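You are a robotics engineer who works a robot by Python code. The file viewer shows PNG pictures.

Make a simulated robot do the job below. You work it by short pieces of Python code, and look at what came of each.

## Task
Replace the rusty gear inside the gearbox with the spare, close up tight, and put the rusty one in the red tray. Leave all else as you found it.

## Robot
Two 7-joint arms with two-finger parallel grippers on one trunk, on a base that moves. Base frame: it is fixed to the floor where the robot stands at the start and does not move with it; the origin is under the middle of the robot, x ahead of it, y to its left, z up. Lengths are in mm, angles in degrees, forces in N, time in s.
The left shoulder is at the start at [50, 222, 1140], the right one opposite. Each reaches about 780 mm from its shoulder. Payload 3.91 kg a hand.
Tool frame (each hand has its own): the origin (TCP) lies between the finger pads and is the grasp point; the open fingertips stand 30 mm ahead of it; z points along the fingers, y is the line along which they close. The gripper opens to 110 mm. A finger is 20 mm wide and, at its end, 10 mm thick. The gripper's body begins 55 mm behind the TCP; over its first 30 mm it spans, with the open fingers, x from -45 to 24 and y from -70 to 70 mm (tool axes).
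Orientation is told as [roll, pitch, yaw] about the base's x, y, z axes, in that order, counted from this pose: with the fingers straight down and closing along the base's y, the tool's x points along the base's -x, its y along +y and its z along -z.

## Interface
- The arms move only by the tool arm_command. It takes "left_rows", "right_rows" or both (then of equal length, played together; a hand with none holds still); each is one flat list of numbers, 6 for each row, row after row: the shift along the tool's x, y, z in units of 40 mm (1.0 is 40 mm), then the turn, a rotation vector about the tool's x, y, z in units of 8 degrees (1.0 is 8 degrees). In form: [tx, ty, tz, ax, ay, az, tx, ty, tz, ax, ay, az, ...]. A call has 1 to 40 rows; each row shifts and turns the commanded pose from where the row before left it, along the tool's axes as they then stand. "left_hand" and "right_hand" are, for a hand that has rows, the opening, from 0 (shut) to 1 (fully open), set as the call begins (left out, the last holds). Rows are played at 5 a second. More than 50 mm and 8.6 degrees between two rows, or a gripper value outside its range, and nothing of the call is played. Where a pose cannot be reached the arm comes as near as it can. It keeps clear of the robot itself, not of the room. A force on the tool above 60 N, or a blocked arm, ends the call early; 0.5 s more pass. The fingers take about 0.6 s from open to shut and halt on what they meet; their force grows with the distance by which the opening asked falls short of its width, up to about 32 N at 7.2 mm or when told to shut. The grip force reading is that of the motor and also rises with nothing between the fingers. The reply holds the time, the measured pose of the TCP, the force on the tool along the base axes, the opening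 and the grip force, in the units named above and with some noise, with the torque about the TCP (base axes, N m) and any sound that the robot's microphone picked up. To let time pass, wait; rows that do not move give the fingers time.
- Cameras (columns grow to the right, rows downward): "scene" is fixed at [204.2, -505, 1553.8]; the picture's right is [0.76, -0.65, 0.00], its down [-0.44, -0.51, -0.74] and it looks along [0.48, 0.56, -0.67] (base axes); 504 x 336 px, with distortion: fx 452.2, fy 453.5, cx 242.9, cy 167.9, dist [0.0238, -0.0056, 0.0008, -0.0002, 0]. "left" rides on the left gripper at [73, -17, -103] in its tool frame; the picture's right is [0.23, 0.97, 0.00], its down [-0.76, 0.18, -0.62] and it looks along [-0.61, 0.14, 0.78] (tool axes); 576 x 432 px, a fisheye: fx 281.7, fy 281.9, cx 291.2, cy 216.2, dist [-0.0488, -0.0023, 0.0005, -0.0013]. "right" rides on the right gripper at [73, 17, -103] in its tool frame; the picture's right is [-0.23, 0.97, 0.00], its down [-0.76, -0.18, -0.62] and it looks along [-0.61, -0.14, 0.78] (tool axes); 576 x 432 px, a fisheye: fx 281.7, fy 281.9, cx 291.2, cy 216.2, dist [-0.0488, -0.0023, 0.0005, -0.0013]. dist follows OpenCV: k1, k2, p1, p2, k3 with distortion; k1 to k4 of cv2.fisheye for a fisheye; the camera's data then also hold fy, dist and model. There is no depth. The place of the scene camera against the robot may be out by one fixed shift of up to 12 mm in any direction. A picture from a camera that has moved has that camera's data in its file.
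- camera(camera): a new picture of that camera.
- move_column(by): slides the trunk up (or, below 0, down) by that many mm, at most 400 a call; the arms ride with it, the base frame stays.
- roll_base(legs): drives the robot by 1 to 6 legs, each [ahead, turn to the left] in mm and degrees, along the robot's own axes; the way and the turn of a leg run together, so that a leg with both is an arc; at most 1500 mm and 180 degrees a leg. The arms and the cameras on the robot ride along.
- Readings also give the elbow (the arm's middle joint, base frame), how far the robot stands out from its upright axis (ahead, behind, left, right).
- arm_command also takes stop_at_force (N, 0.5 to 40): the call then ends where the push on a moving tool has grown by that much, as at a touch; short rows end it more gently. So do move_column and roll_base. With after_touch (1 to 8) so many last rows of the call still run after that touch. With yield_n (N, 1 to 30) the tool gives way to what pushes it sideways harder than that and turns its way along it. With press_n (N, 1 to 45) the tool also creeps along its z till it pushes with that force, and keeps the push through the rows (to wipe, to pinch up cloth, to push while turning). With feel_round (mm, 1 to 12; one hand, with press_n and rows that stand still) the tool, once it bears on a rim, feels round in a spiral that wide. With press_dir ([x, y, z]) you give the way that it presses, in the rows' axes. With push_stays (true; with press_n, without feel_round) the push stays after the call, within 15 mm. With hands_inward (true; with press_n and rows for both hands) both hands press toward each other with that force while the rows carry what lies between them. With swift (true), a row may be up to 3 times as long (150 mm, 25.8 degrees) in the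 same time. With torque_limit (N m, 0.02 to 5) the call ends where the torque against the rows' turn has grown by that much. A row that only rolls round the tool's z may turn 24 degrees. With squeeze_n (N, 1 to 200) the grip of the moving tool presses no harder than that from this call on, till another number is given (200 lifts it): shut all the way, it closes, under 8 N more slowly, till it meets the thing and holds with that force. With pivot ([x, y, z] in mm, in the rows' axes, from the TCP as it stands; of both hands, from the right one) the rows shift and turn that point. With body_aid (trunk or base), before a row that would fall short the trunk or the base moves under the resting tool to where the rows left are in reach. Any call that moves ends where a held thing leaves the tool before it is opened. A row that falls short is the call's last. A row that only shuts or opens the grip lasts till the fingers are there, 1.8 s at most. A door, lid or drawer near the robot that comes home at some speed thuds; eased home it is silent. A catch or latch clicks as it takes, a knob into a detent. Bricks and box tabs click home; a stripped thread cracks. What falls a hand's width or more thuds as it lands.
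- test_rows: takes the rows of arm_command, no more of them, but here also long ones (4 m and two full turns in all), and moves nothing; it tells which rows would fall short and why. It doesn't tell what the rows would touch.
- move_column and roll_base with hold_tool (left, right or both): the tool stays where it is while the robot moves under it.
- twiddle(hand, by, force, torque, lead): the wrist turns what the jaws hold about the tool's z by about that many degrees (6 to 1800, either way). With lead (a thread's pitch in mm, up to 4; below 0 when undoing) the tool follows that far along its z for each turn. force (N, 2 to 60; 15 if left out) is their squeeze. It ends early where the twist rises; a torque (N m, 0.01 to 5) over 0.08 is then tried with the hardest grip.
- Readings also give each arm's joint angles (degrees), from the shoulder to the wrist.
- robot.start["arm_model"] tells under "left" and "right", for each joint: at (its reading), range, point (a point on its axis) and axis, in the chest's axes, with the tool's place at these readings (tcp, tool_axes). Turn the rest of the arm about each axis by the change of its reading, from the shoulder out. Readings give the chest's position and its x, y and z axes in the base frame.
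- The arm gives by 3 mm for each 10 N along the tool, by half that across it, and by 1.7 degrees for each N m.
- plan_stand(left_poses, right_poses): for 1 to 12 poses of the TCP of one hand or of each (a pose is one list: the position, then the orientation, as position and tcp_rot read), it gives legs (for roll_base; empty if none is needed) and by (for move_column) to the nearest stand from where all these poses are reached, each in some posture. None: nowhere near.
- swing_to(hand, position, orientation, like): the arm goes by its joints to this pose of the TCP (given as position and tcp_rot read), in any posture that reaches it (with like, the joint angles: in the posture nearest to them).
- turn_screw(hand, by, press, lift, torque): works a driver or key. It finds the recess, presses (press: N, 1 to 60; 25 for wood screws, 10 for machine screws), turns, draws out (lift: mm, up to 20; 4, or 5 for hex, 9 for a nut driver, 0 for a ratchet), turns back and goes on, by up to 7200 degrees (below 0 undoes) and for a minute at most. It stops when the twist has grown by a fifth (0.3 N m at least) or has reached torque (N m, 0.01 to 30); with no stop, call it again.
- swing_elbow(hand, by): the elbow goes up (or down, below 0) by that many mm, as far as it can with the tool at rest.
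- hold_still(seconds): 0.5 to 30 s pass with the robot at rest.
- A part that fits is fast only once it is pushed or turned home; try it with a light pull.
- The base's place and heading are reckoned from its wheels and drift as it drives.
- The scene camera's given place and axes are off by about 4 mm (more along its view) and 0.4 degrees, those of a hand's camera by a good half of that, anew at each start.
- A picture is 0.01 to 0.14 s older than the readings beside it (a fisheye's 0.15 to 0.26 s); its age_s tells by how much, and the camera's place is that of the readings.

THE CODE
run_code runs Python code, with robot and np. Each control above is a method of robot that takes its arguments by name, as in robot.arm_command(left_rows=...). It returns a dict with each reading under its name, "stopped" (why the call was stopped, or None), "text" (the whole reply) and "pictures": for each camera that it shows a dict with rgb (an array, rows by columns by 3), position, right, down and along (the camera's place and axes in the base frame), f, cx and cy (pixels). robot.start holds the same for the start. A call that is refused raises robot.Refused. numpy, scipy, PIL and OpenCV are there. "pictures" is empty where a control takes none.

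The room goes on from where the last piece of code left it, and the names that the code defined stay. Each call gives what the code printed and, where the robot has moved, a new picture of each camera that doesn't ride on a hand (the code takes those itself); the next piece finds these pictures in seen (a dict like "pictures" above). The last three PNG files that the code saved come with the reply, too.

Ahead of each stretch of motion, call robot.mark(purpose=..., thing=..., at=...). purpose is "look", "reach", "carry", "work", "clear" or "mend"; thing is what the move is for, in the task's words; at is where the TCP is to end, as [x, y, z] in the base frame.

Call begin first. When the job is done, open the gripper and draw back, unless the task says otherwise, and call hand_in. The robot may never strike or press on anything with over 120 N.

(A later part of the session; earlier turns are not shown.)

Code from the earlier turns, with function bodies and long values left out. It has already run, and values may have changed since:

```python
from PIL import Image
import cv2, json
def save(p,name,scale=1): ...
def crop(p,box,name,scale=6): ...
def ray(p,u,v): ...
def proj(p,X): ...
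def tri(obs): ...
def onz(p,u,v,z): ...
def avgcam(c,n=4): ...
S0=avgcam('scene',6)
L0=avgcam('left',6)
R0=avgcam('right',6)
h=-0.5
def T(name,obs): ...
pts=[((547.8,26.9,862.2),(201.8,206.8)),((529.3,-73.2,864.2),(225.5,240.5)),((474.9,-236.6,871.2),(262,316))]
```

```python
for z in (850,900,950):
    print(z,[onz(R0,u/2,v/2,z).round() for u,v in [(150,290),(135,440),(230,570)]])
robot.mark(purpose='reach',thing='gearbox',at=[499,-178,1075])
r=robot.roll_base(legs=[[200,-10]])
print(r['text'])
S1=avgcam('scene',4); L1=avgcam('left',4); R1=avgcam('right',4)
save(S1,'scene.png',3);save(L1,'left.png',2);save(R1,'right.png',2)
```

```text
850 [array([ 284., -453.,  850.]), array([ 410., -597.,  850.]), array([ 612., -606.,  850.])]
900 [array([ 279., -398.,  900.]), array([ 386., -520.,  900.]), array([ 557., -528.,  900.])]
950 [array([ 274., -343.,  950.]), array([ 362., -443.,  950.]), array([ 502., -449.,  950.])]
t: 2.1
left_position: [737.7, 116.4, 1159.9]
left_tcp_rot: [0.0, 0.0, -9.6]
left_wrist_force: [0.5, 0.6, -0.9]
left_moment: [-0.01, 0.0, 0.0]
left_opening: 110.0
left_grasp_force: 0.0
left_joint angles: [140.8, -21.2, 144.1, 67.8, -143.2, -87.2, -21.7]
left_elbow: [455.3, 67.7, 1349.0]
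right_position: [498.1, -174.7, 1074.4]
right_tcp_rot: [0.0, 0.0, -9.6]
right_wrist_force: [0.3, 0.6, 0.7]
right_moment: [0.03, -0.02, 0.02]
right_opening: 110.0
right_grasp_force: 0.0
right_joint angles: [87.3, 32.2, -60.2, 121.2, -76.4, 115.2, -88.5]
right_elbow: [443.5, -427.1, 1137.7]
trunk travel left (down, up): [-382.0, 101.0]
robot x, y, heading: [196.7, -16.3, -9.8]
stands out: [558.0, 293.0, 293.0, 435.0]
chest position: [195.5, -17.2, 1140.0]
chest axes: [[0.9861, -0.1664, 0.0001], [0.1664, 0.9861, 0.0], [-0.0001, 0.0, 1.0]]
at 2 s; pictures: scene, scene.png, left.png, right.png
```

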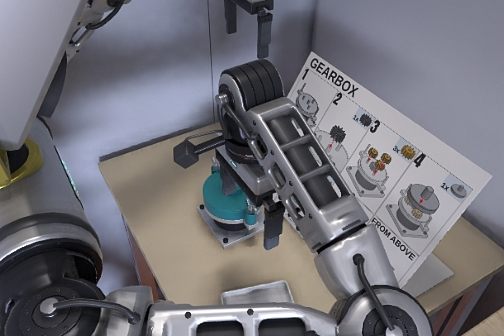

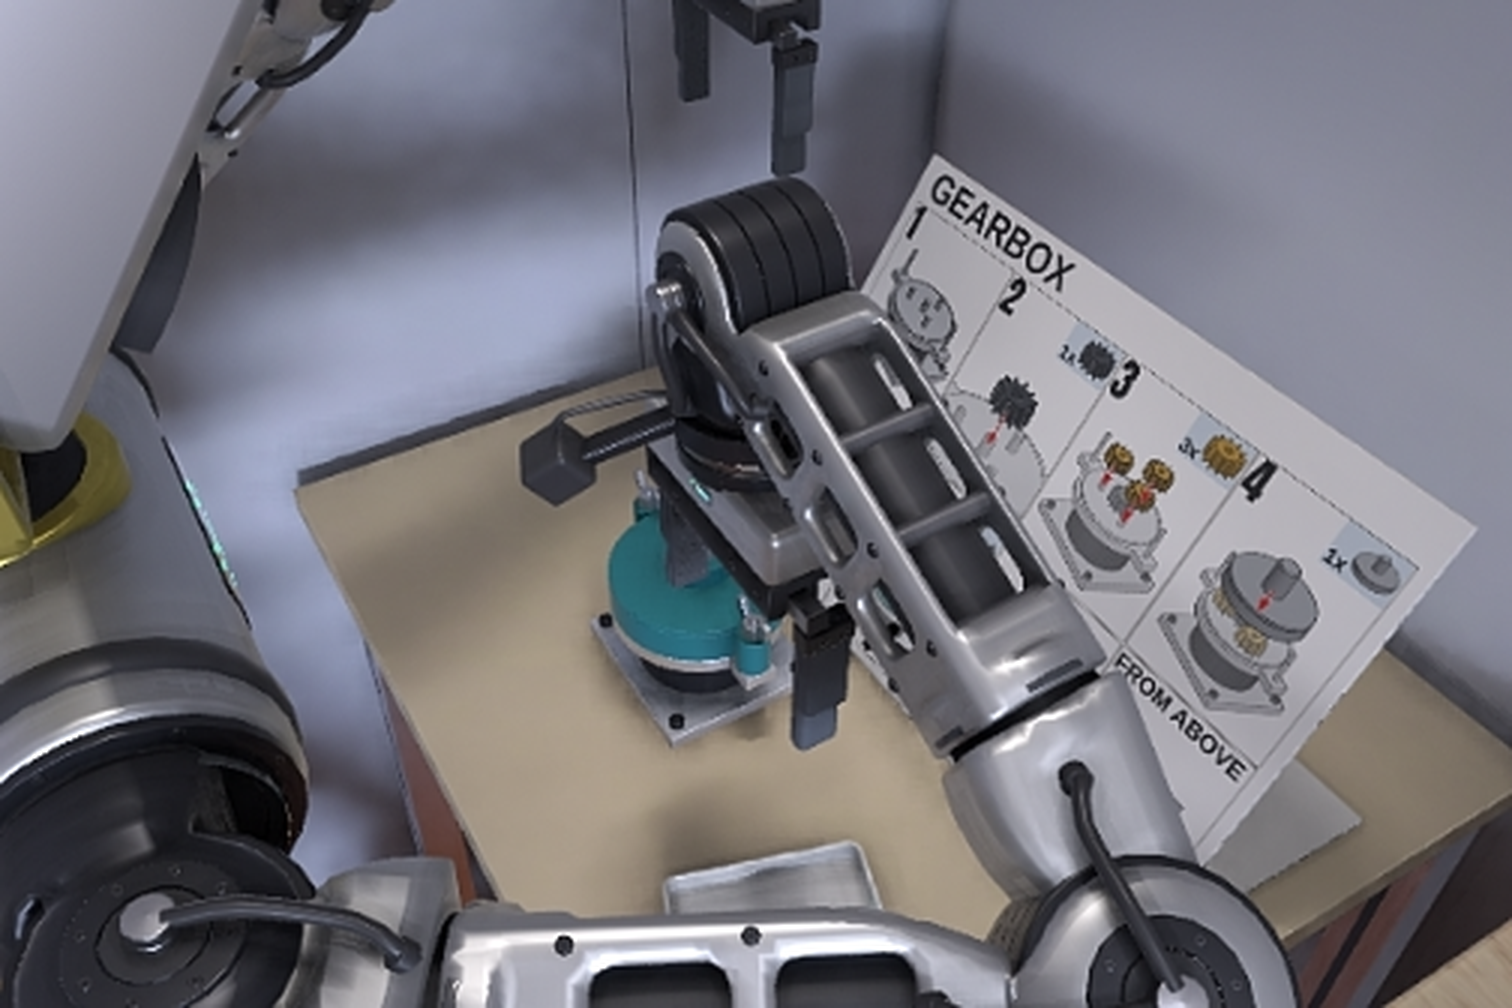

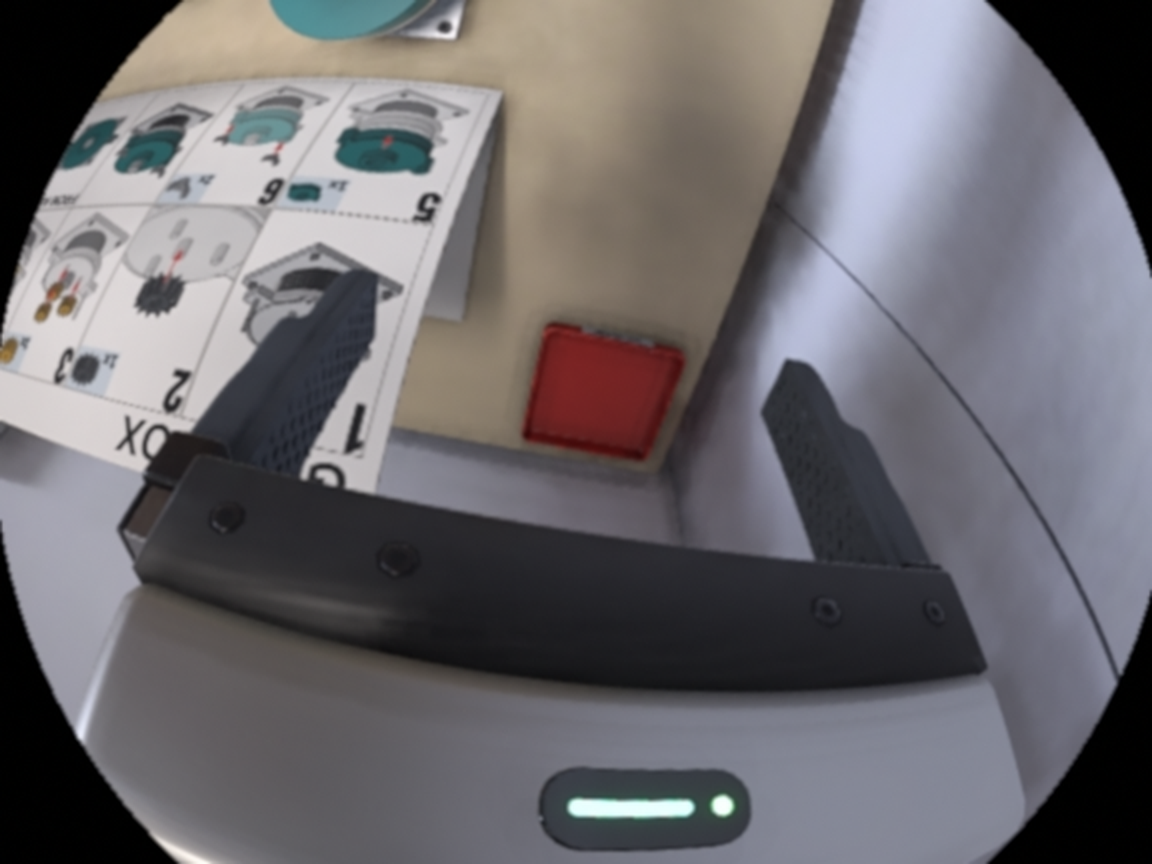

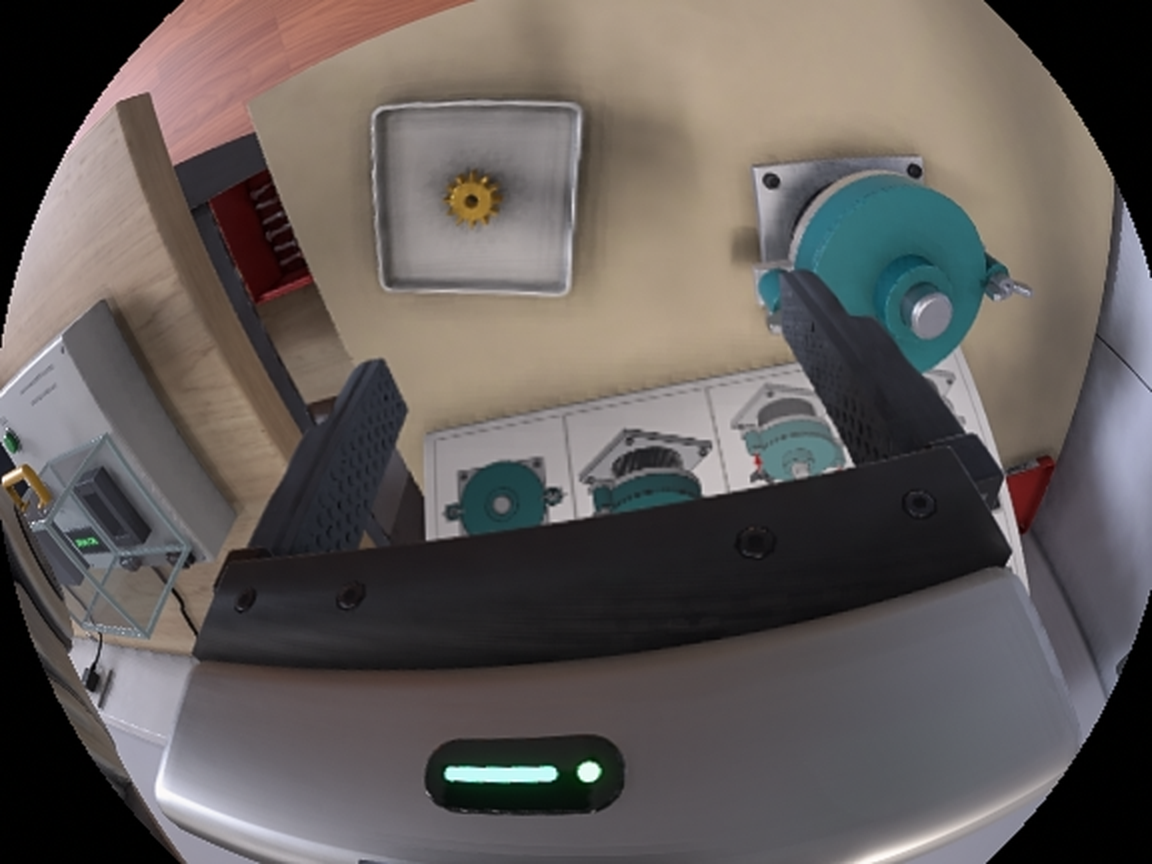

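```python
ca,sa=np.cos(np.radians(-10)),np.sin(np.radians(-10))
def UV(X): return np.array([X[0]*ca+X[1]*sa,-X[0]*sa+X[1]*ca,X[2]])
def XY(u,v,z): return np.array([u*ca-v*sa,u*sa+v*ca,z])
for u,v in [(549,323),(684,350),(645,459),(523,437)]:
    X=onz(L1,u/2,v/2,868); print('red',X.round(),UV(X).round())
for n,u,v in [('corner',655,472),('sheet',503,91),('foot',462,321),('edge',830,10),('back',400,428)]:
    X=onz(L1,u/2,v/2,850); print(n,X.round(),UV(X).round())
S0c=dict(S0); S0c['position']=S0['position']+np.array([-4.8,-7.1,-6.8])
T('shaft',[(R1,930/2,313/2),(L0,95.6,129),(S0c,233,178)])
T('spare',[(R1,471/2,201/2),(R0,228.5,220.8),(L0,252/5,20+168/5)])
T('bolt a',[(R1,914/2,171/2),(L0,162,85.4),(R0,408.5,221.5)])
T('bolt b',[(R1,771/2,180/2),(L0,111.4,73.6),(R0,346,225.5)])
T('nutR',[(S0c,185+66,140+67),(L0,355/5,20+470/5)])
T('nutL',[(S0c,185+31.5,140+24.5),(L0,707/5,20+572/5),(R1,1004/2,286/2)])
X=T('sheet top left',[(S0c,240+360/5,40+57/5),(L1,378/2,492/2)]);print(UV(X))
crop(R1,(365,70,525,195),'a.png',9)
crop(L0,(50,90,170,160),'b.png',11)
crop(R1,(210,75,265,125),'c.png',14)
```

```text
red [871.  97. 868.] [841. 247. 868.]
red [888. 208. 868.] [838. 359. 868.]
red [1007.  191.  868.] [959. 363. 868.]
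red [988.  77. 868.] [960. 247. 868.]
corner [1040.  207.  850.] [988. 385. 850.]
sheet [689.  56. 850.] [669. 175. 850.]
foot [881.  23. 850.] [864. 176. 850.]
edge [586. 288. 850.] [527. 386. 850.]
back [1000.  -46.  850.] [992. 128. 850.]
shaft [583.4 -31.8 965. ] [2.1, 1.5, 0.6]
spare [ 475.9 -236.5  871.6] [1.1, 0.7, 0.7]
bolt a [547.5  26.9 862.2] [0.6, 0.9, 0.4]
bolt b [529.2 -73.3 864.1] [0.3, 0.3, 0.2]
nutR [570.9 -98.  948.7] [0.3, 0.3]
nutL [595.3  35.3 945.7] [1.1, 0.8, 1.9]
sheet top left [ 838.6   30.9 1104.4] [7.3, 7.3]
[ 820.44440898  176.08922511 1104.44245505]
at 2 s; pictures: a.png, b.png, c.png
```

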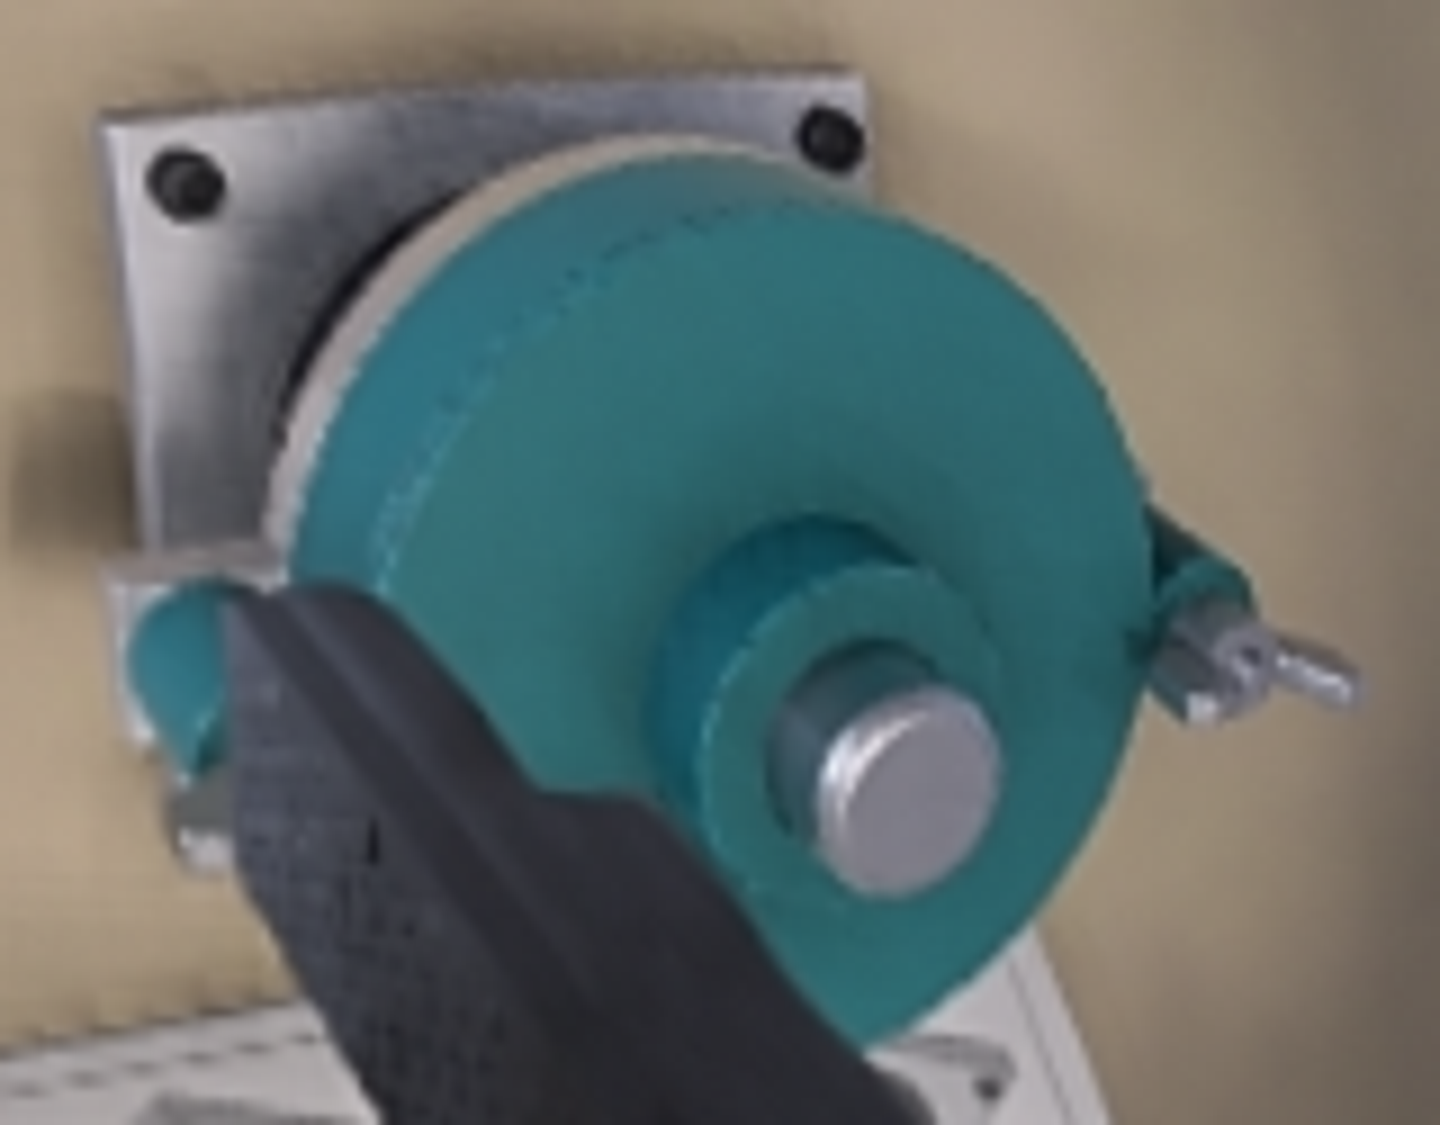

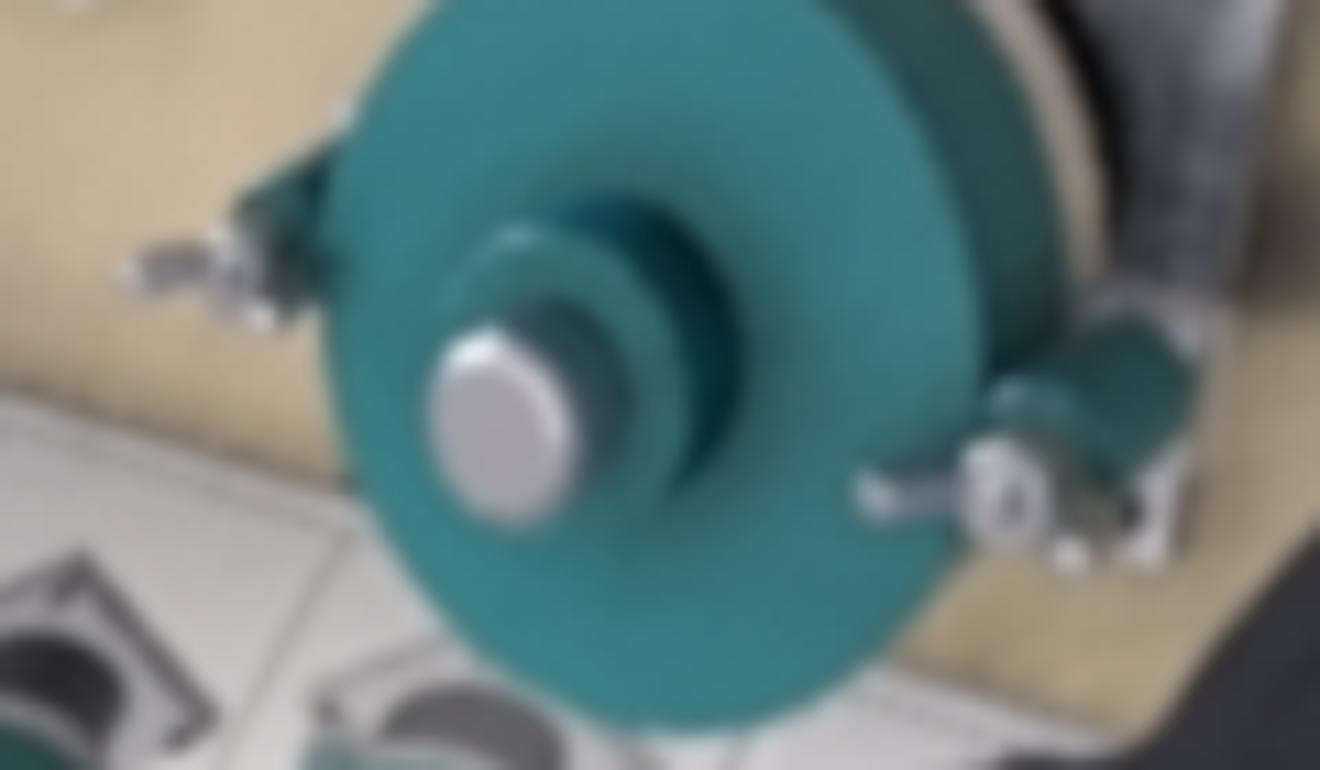

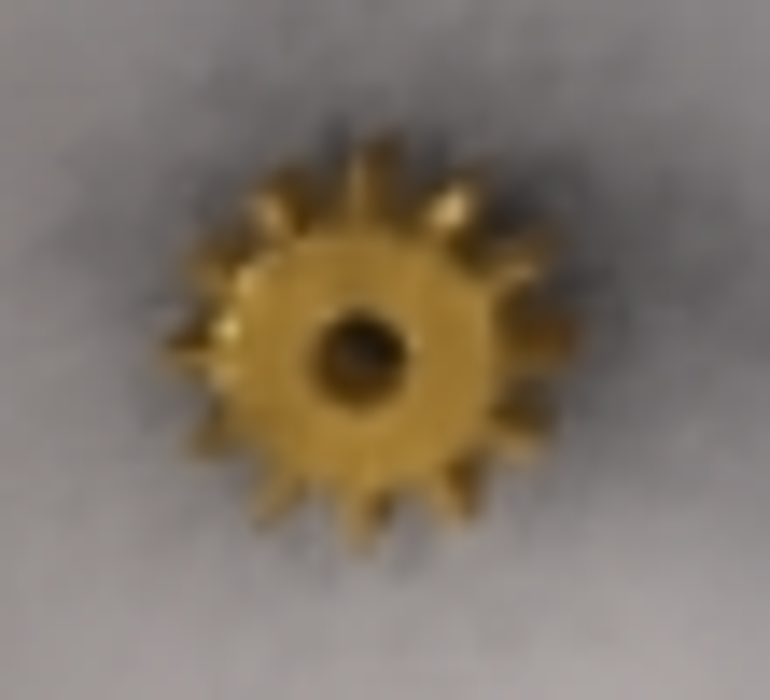

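```python
a=T('R wing1',[(S0c,185+62.5,140+59.5),(L0,50+262/11,90+315/11)])
b=T('R wing2',[(S0c,185+70.5,140+69.5),(L0,50+140/11,90+272/11),(R1,365+205/9,70+848/9)])
print((a+b)/2,np.linalg.norm(a-b),np.degrees(np.arctan2(*(a-b)[1::-1])))
a=T('L wing1',[(S0c,185+28,140+17.5),(L0,50+1070/11,90+555/11),(R1,365+1345/9,70+685/9)])
b=T('L wing2',[(L0,50+875/11,90+495/11),(R1,365+1200/9,70+708/9)])
print((a+b)/2,np.linalg.norm(a-b),np.degrees(np.arctan2(*(a-b)[1::-1])))
from scipy.spatial.transform import Rotation as Rot, Slerp
R_DOWN=np.diag([-1.,1,-1])
def Rof(rpy): return Rot.from_euler('xyz',rpy,degrees=True).as_matrix()@R_DOWN
last=r
def circ(p,c,rad,z,n=90):
    t=np.linspace(0,2*np.pi,n); return proj(p,np.stack([c[0]+rad*np.cos(t),c[1]+rad*np.sin(t),np.full(n,z)],1))
def overlay(p,box,name,scale,curves=(),pts=()):
    im=np.array(Image.fromarray(p['rgb']).crop(box).resize((int((box[2]-box[0])*scale),int((box[3]-box[1])*scale)),Image.BICUBIC))
    f=lambda q:((np.array(q)+.5-np.array(box[:2]))*scale)
    for c in curves: cv2.polylines(im,[np.round(f(c)*16).astype(np.int32)],False,(255,0,0),1,cv2.LINE_AA,4)
    for q in pts: cv2.drawMarker(im,tuple(np.round(f(q)).astype(int).tolist()),(255,0,255),cv2.MARKER_CROSS,14,1)
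    Image.fromarray(im).save(name)
G=(583.3,-31.6)
cs=lambda p:[circ(p,G,11,965),circ(p,G,19,953),circ(p,G,19,937),circ(p,G,57,937),circ(p,G,57,912),circ(p,(571.2,-97.8),8,933),circ(p,(595.3,35),8,933)]
overlay(R1,(365,70,525,195),'a.png',9,cs(R1))
overlay(L0,(50,60,180,170),'b.png',10,cs(L0))
overlay(S0c,(185,140,285,260),'c.png',10,cs(S0c))
print(robot.test_rows(right_rows=[0,0,0,0,0,20]))
```

```text
R wing1 [574.5 -84.9 955.9] [0.4, 0.4]
R wing2 [ 569.2 -111.7  955.1] [0.4, 0.2, 0.4]
[571.87852192 -98.29237653 955.4867974 ] 27.340610944911802 78.87821669185189
L wing1 [598.1  49.2 954.3] [0.5, 1.4, 1.8]
L wing2 [592.9  21.5 955.5] [1.1, 1.1]
[595.50761947  35.32630425 954.89986836] 28.265773747842836 79.25116112910334
{'stopped': None, 'text': 'every row is in reach', 'every row is in reach': '', 'pictures': {}}
at 2 s; pictures: scene, a.png, b.png, c.png
```

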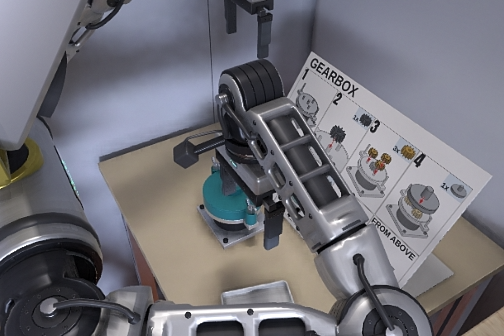

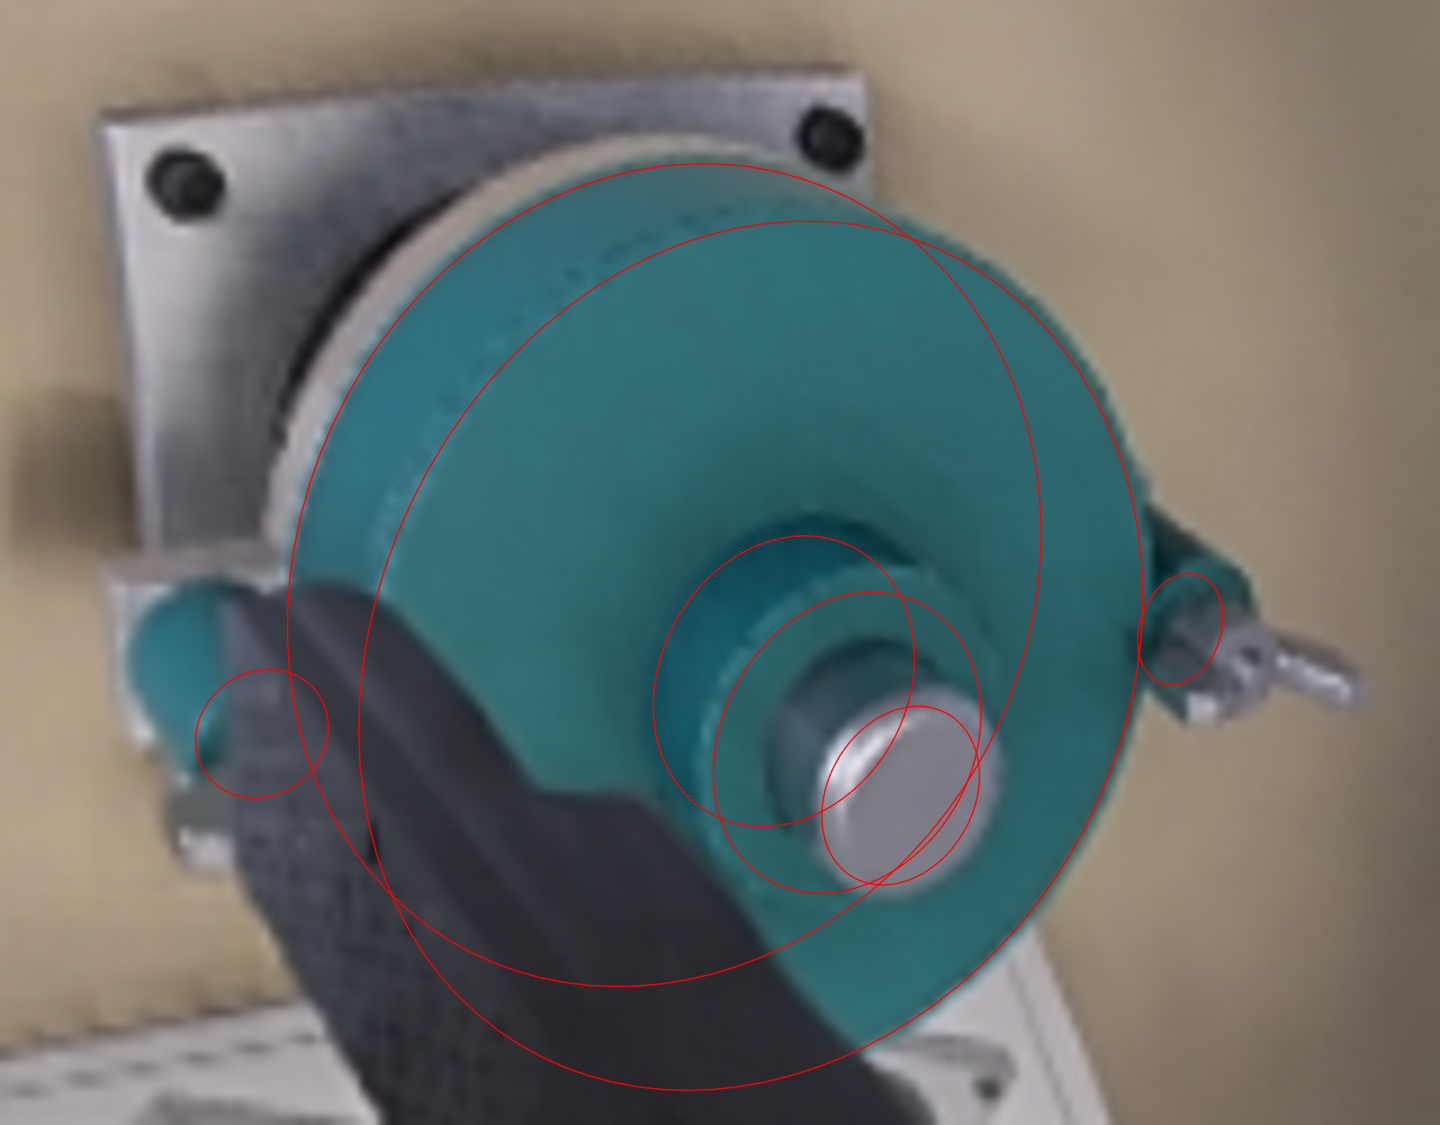

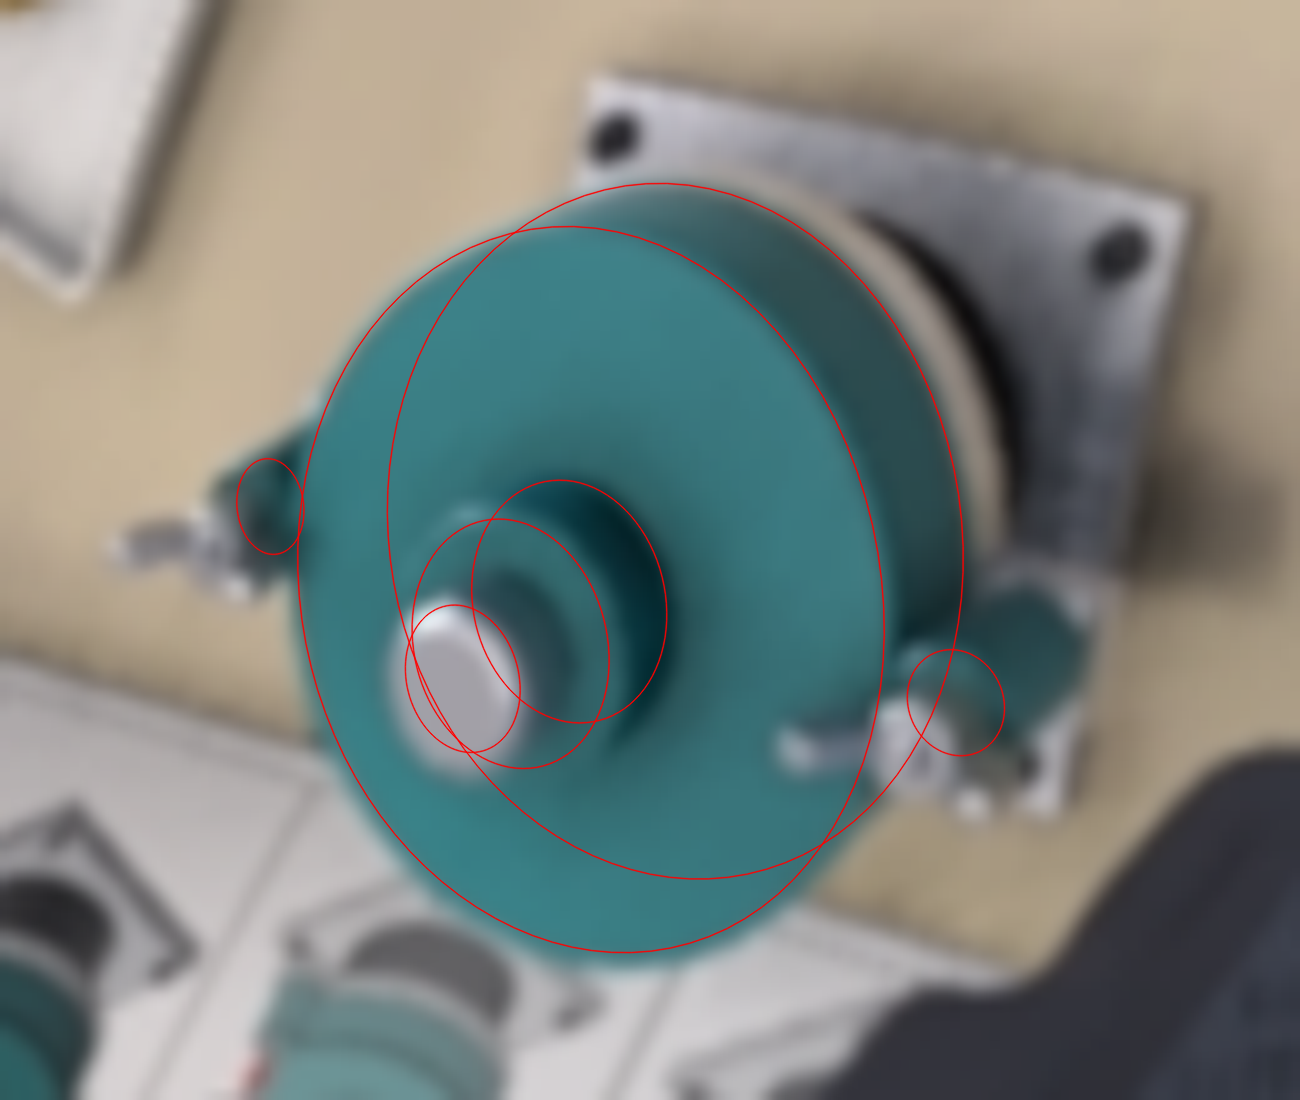

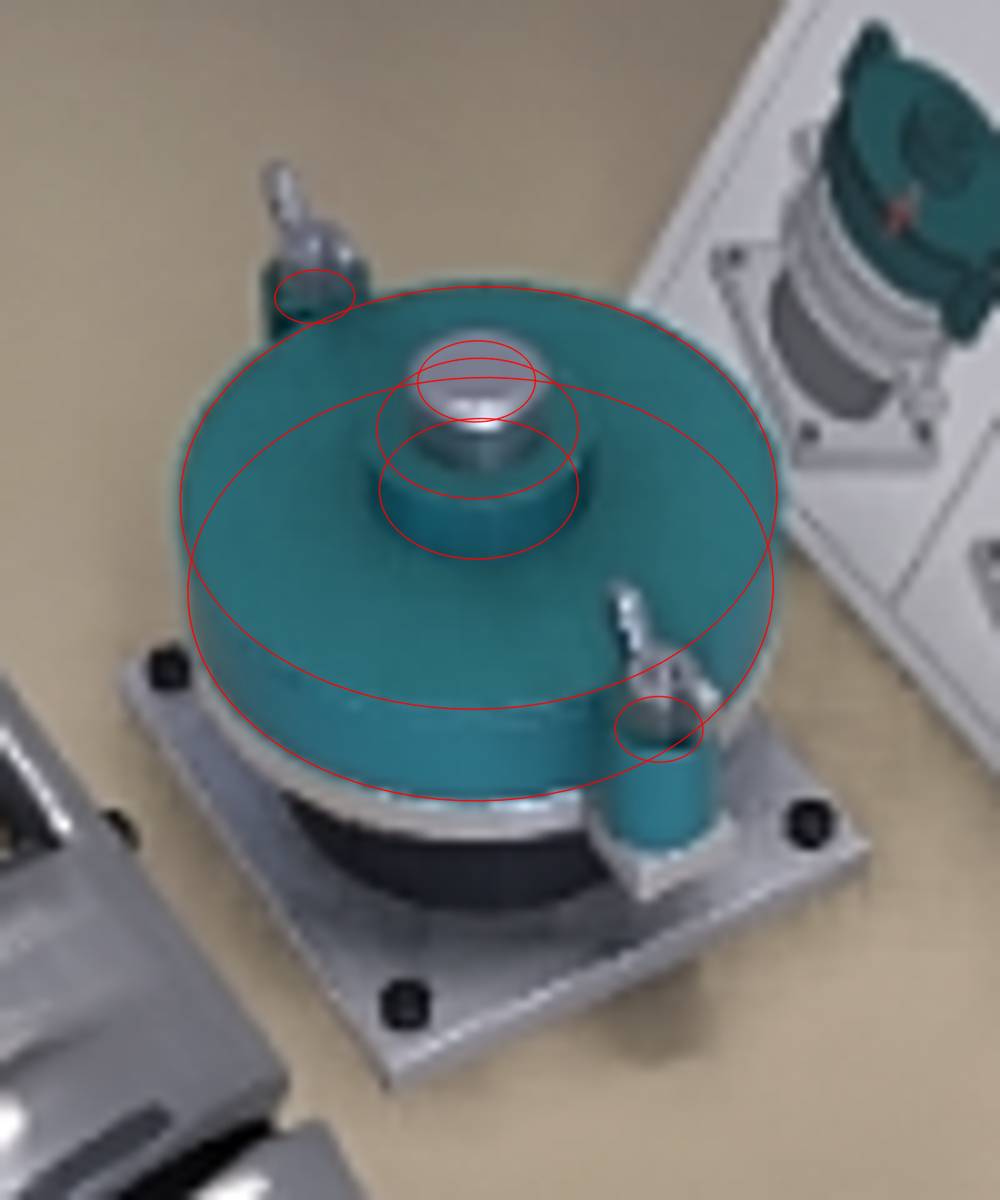

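```python
def meas(hand,r=None):
    r=r or last
    return np.array(r[hand+'_position'],float),Rof(r[hand+'_tcp_rot'])
CMD={hh:meas(hh) for hh in ('left','right')}
def rows_from(p0,R0,poses):
    rows=[]
    for p,R in poses:
        rows+=list(R0.T@(p-p0)/40)+list(np.degrees(Rot.from_matrix(R0.T@R).as_rotvec())/8)
        p0,R0=p,R
    return [float(x) for x in rows]
def path(p0,R0,wps,step=35,dang=7.5,blend=25,ease=True,n=None):
    """wps: list of (pos, R or None); rounded corners, eased ends"""
    Ps=[np.array(p0,float)]+[np.array(w[0],float) for w in wps]
    Rs=[R0]
    for w in wps: Rs.append(Rs[-1] if w[1] is None else w[1])
    seg=[max(np.linalg.norm(Ps[i+1]-Ps[i])/step,np.degrees(Rot.from_matrix(Rs[i].T@Rs[i+1]).magnitude())/dang,1e-3) for i in range(len(wps))]
    s=np.concatenate([[0],np.cumsum(seg)]); tot=s[-1]
    sl=Slerp(s,Rot.from_matrix(Rs)); Ps=np.array(Ps)
    def pos(t):
        for i in range(1,len(s)-1):
            la=np.linalg.norm(Ps[i]-Ps[i-1]); lb=np.linalg.norm(Ps[i+1]-Ps[i])
            if la<1e-6 or lb<1e-6: continue
            b=min(blend,la/2,lb/2); ta=s[i]-seg[i-1]*b/la; tb=s[i]+seg[i]*b/lb
            if ta<t<tb:
                w=(t-ta)/(tb-ta); A=Ps[i]+(Ps[i-1]-Ps[i])*b/la; B=Ps[i]+(Ps[i+1]-Ps[i])*b/lb
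                return (1-w)**2*A+2*w*(1-w)*Ps[i]+w*w*B
        return np.array([np.interp(t,s,Ps[:,k]) for k in range(3)])
    if n is None: n=int(np.ceil(tot))+(2 if ease and tot>1 else 0)
    w=np.ones(n)
    if ease and n>=4: w[0]=w[-1]=.35; w[1]=w[-2]=.75
    ts=np.minimum(np.cumsum(w)/w.sum()*tot,tot)
    return [(pos(t),sl(t).as_matrix()) for t in ts]
def show(r,hand):
    print(hand,'t',r['t'],'p',r[hand+'_position'],'rot',r[hand+'_tcp_rot'],'F',r[hand+'_wrist_force'],'M',r[hand+'_moment'],'open',r[hand+'_opening'],'gf',r[hand+'_grasp_force'],'stop',r['stopped'])
    print('   q',r[hand+'_joint angles'],'elbow uv',UV(r[hand+'_elbow']).round(),'cmd err',(meas(hand,r)[0]-CMD[hand][0]).round(1))
    ex=[l for l in r['text'].split('\n') if not l.startswith(('t:','left_','right_','trunk','robot x','stands','chest')) or 'mean' in l]
    if ex: print('   ',ex)
def play(hand,poses,opening=None,quiet=False,**kw):
    global last
    a={hand+'_rows':rows_from(*CMD[hand],poses)}
    if opening is not None: a[hand+'_hand']=opening/110
    r=robot.arm_command(**a,**kw); last=r
    CMD[hand]=poses[-1]
    if r['stopped'] or 'press_n' in kw or 'yield_n' in kw: CMD[hand]=meas(hand,r)
    if not quiet: show(r,hand)
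    return r
def go(hand,wps,opening=None,step=35,dang=7.5,blend=25,n=None,ease=True,still=0,**kw):
    ps=path(*CMD[hand],wps,step,dang,blend,ease,n); ps+= [ps[-1]]*still
    return play(hand,ps,opening,**kw)
def test(hand,wps,**k):
    ps=path(*CMD[hand],wps,**k)
    print(len(ps),robot.test_rows(**{hand+'_rows':rows_from(*CMD[hand],ps)})['text'])
Y=lambda yaw:Rof([0,0,yaw])
NR=np.array([571.4,-98.0]); NL=np.array([595.4,35.2])
test('right',[([*NR,1015],Y(-101)),([*NR,972],Y(-101)),([*NR,972],Y(-11)),([*NR,972],Y(79))])
test('right',[([*NL,1015],Y(-101)),([*NL,972],Y(-101)),([*NL,972],Y(-11)),([*NL,972],Y(79))])
robot.mark(purpose='reach',thing='right wing nut of the gearbox',at=[*NR,1005])
r=go('right',[([*NR,1030],Y(-92)),([*NR,1005],Y(-101))],opening=44)
R2=avgcam('right',4); save(R2,'right.png',2)
print({k:v for k,v in R2.items() if k!='rgb'})
```

```text
40 right hand would fall short: row 38, 39 (row 38: joint 7 at its end (1 is at the shoulder); short by 0.0 mm and 3.0 degrees; another posture of the arm reaches the last pose; with body_aid the robot looks for a place from which the rows are in reach)
40 right hand would fall short: row 39 (row 39: joint 7 at its end (1 is at the shoulder); short by 0.0 mm and 6.0 degrees; another posture of the arm reaches the last pose; with body_aid the robot looks for a place from which the rows are in reach)
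right t 5.5 p [571.6, -98.8, 1005.1] rot [-0.1, 0.3, -100.9] F [-0.6, -0.3, -0.2] M [0.02, -0.03, 0.0] open 44.7 gf 0.1 stop None
   q [98.4, 19.6, -89.0, 103.3, -81.3, 91.6, -4.8] elbow uv [ 531. -283. 1182.] cmd err [ 0.2 -0.8  0.1]
    ["right joints allow a turn about the tool's z of: [180.0, -160.0]"]
{'position': array([ 601.3,  -31.6, 1109.5]), 'right': array([ 0.9142, -0.4052, -0.0017]), 'down': array([-0.317 , -0.7179,  0.6198]), 'along': array([-0.2524, -0.5661, -0.7847]), 'f': 281.7, 'cx': 291.2, 'cy': 216.2, 'fy': 281.9, 'dist': array([-0.0488, -0.0023,  0.0005, -0.0013]), 'model': 'fisheye', 'age_s': 0.215}
at 5 s; pictures: scene, right.png
```

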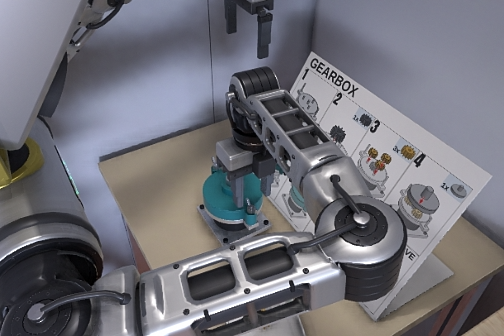

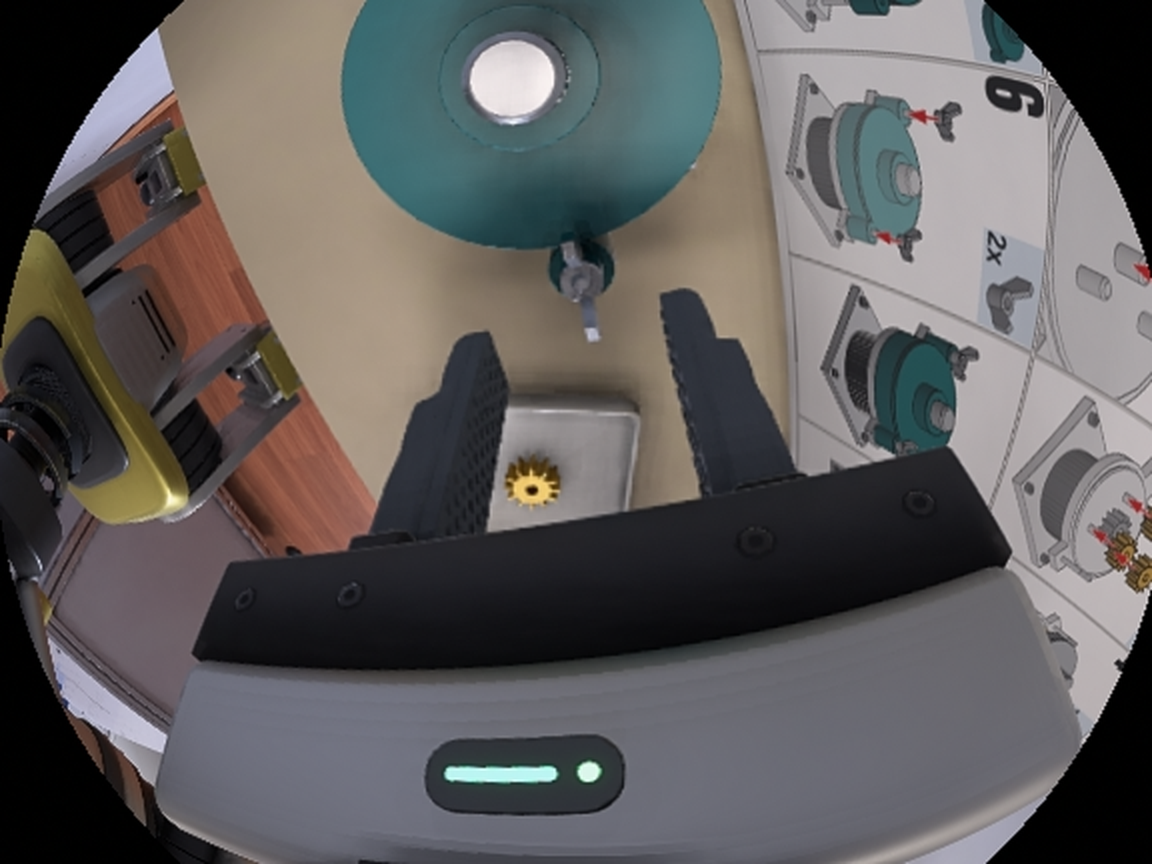

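```python
def toolcam(hand):
    s=1 if hand=='right' else -1
    p=dict(R2); 
    return p
def totool(p,hand,r=None):
    P,R=meas(hand,r); q=dict(p)
    q['position']=R.T@(p['position']-P)
    for k in ('right','down','along'): q[k]=R.T@p[k]
    return q
Rt=totool(R2,'right'); print({k:np.round(Rt[k],4) for k in ('position','right','down','along')})
def fing(p,w):
    cs=[]
    for s in (-1,1):
        cs.append(proj(p,[[10,s*w/2,-10],[10,s*w/2,30],[-10,s*w/2,30],[-10,s*w/2,-10]]))
        cs.append(proj(p,[[10,s*w/2,30],[10,s*(w/2+10),30],[10,s*(w/2+10),5]]))
    return cs
overlay(dict(Rt,rgb=R2['rgb']),(190,100,400,260),'a.png',7,fing(Rt,44.7)+[circ(R2,NR,7,948),circ(R2,NR,9.5,935)])
overlay(dict(Rt,rgb=R0['rgb']),(130,110,480,280),'b.png',4,fing(Rt,110))
overlay(R2,(160,0,380,180),'c.png',6,[circ(R2,G,13,965),circ(R2,G,21.5,952),circ(R2,G,58,937)])
```

```text
{'position': array([  72.1494,   16.2754, -104.0522]), 'right': array([-0.225 ,  0.9743, -0.0012]), 'down': array([-0.7616, -0.1766, -0.6235]), 'along': array([-0.6077, -0.1394,  0.7818])}
at 5 s; pictures: a.png, b.png, c.png
```

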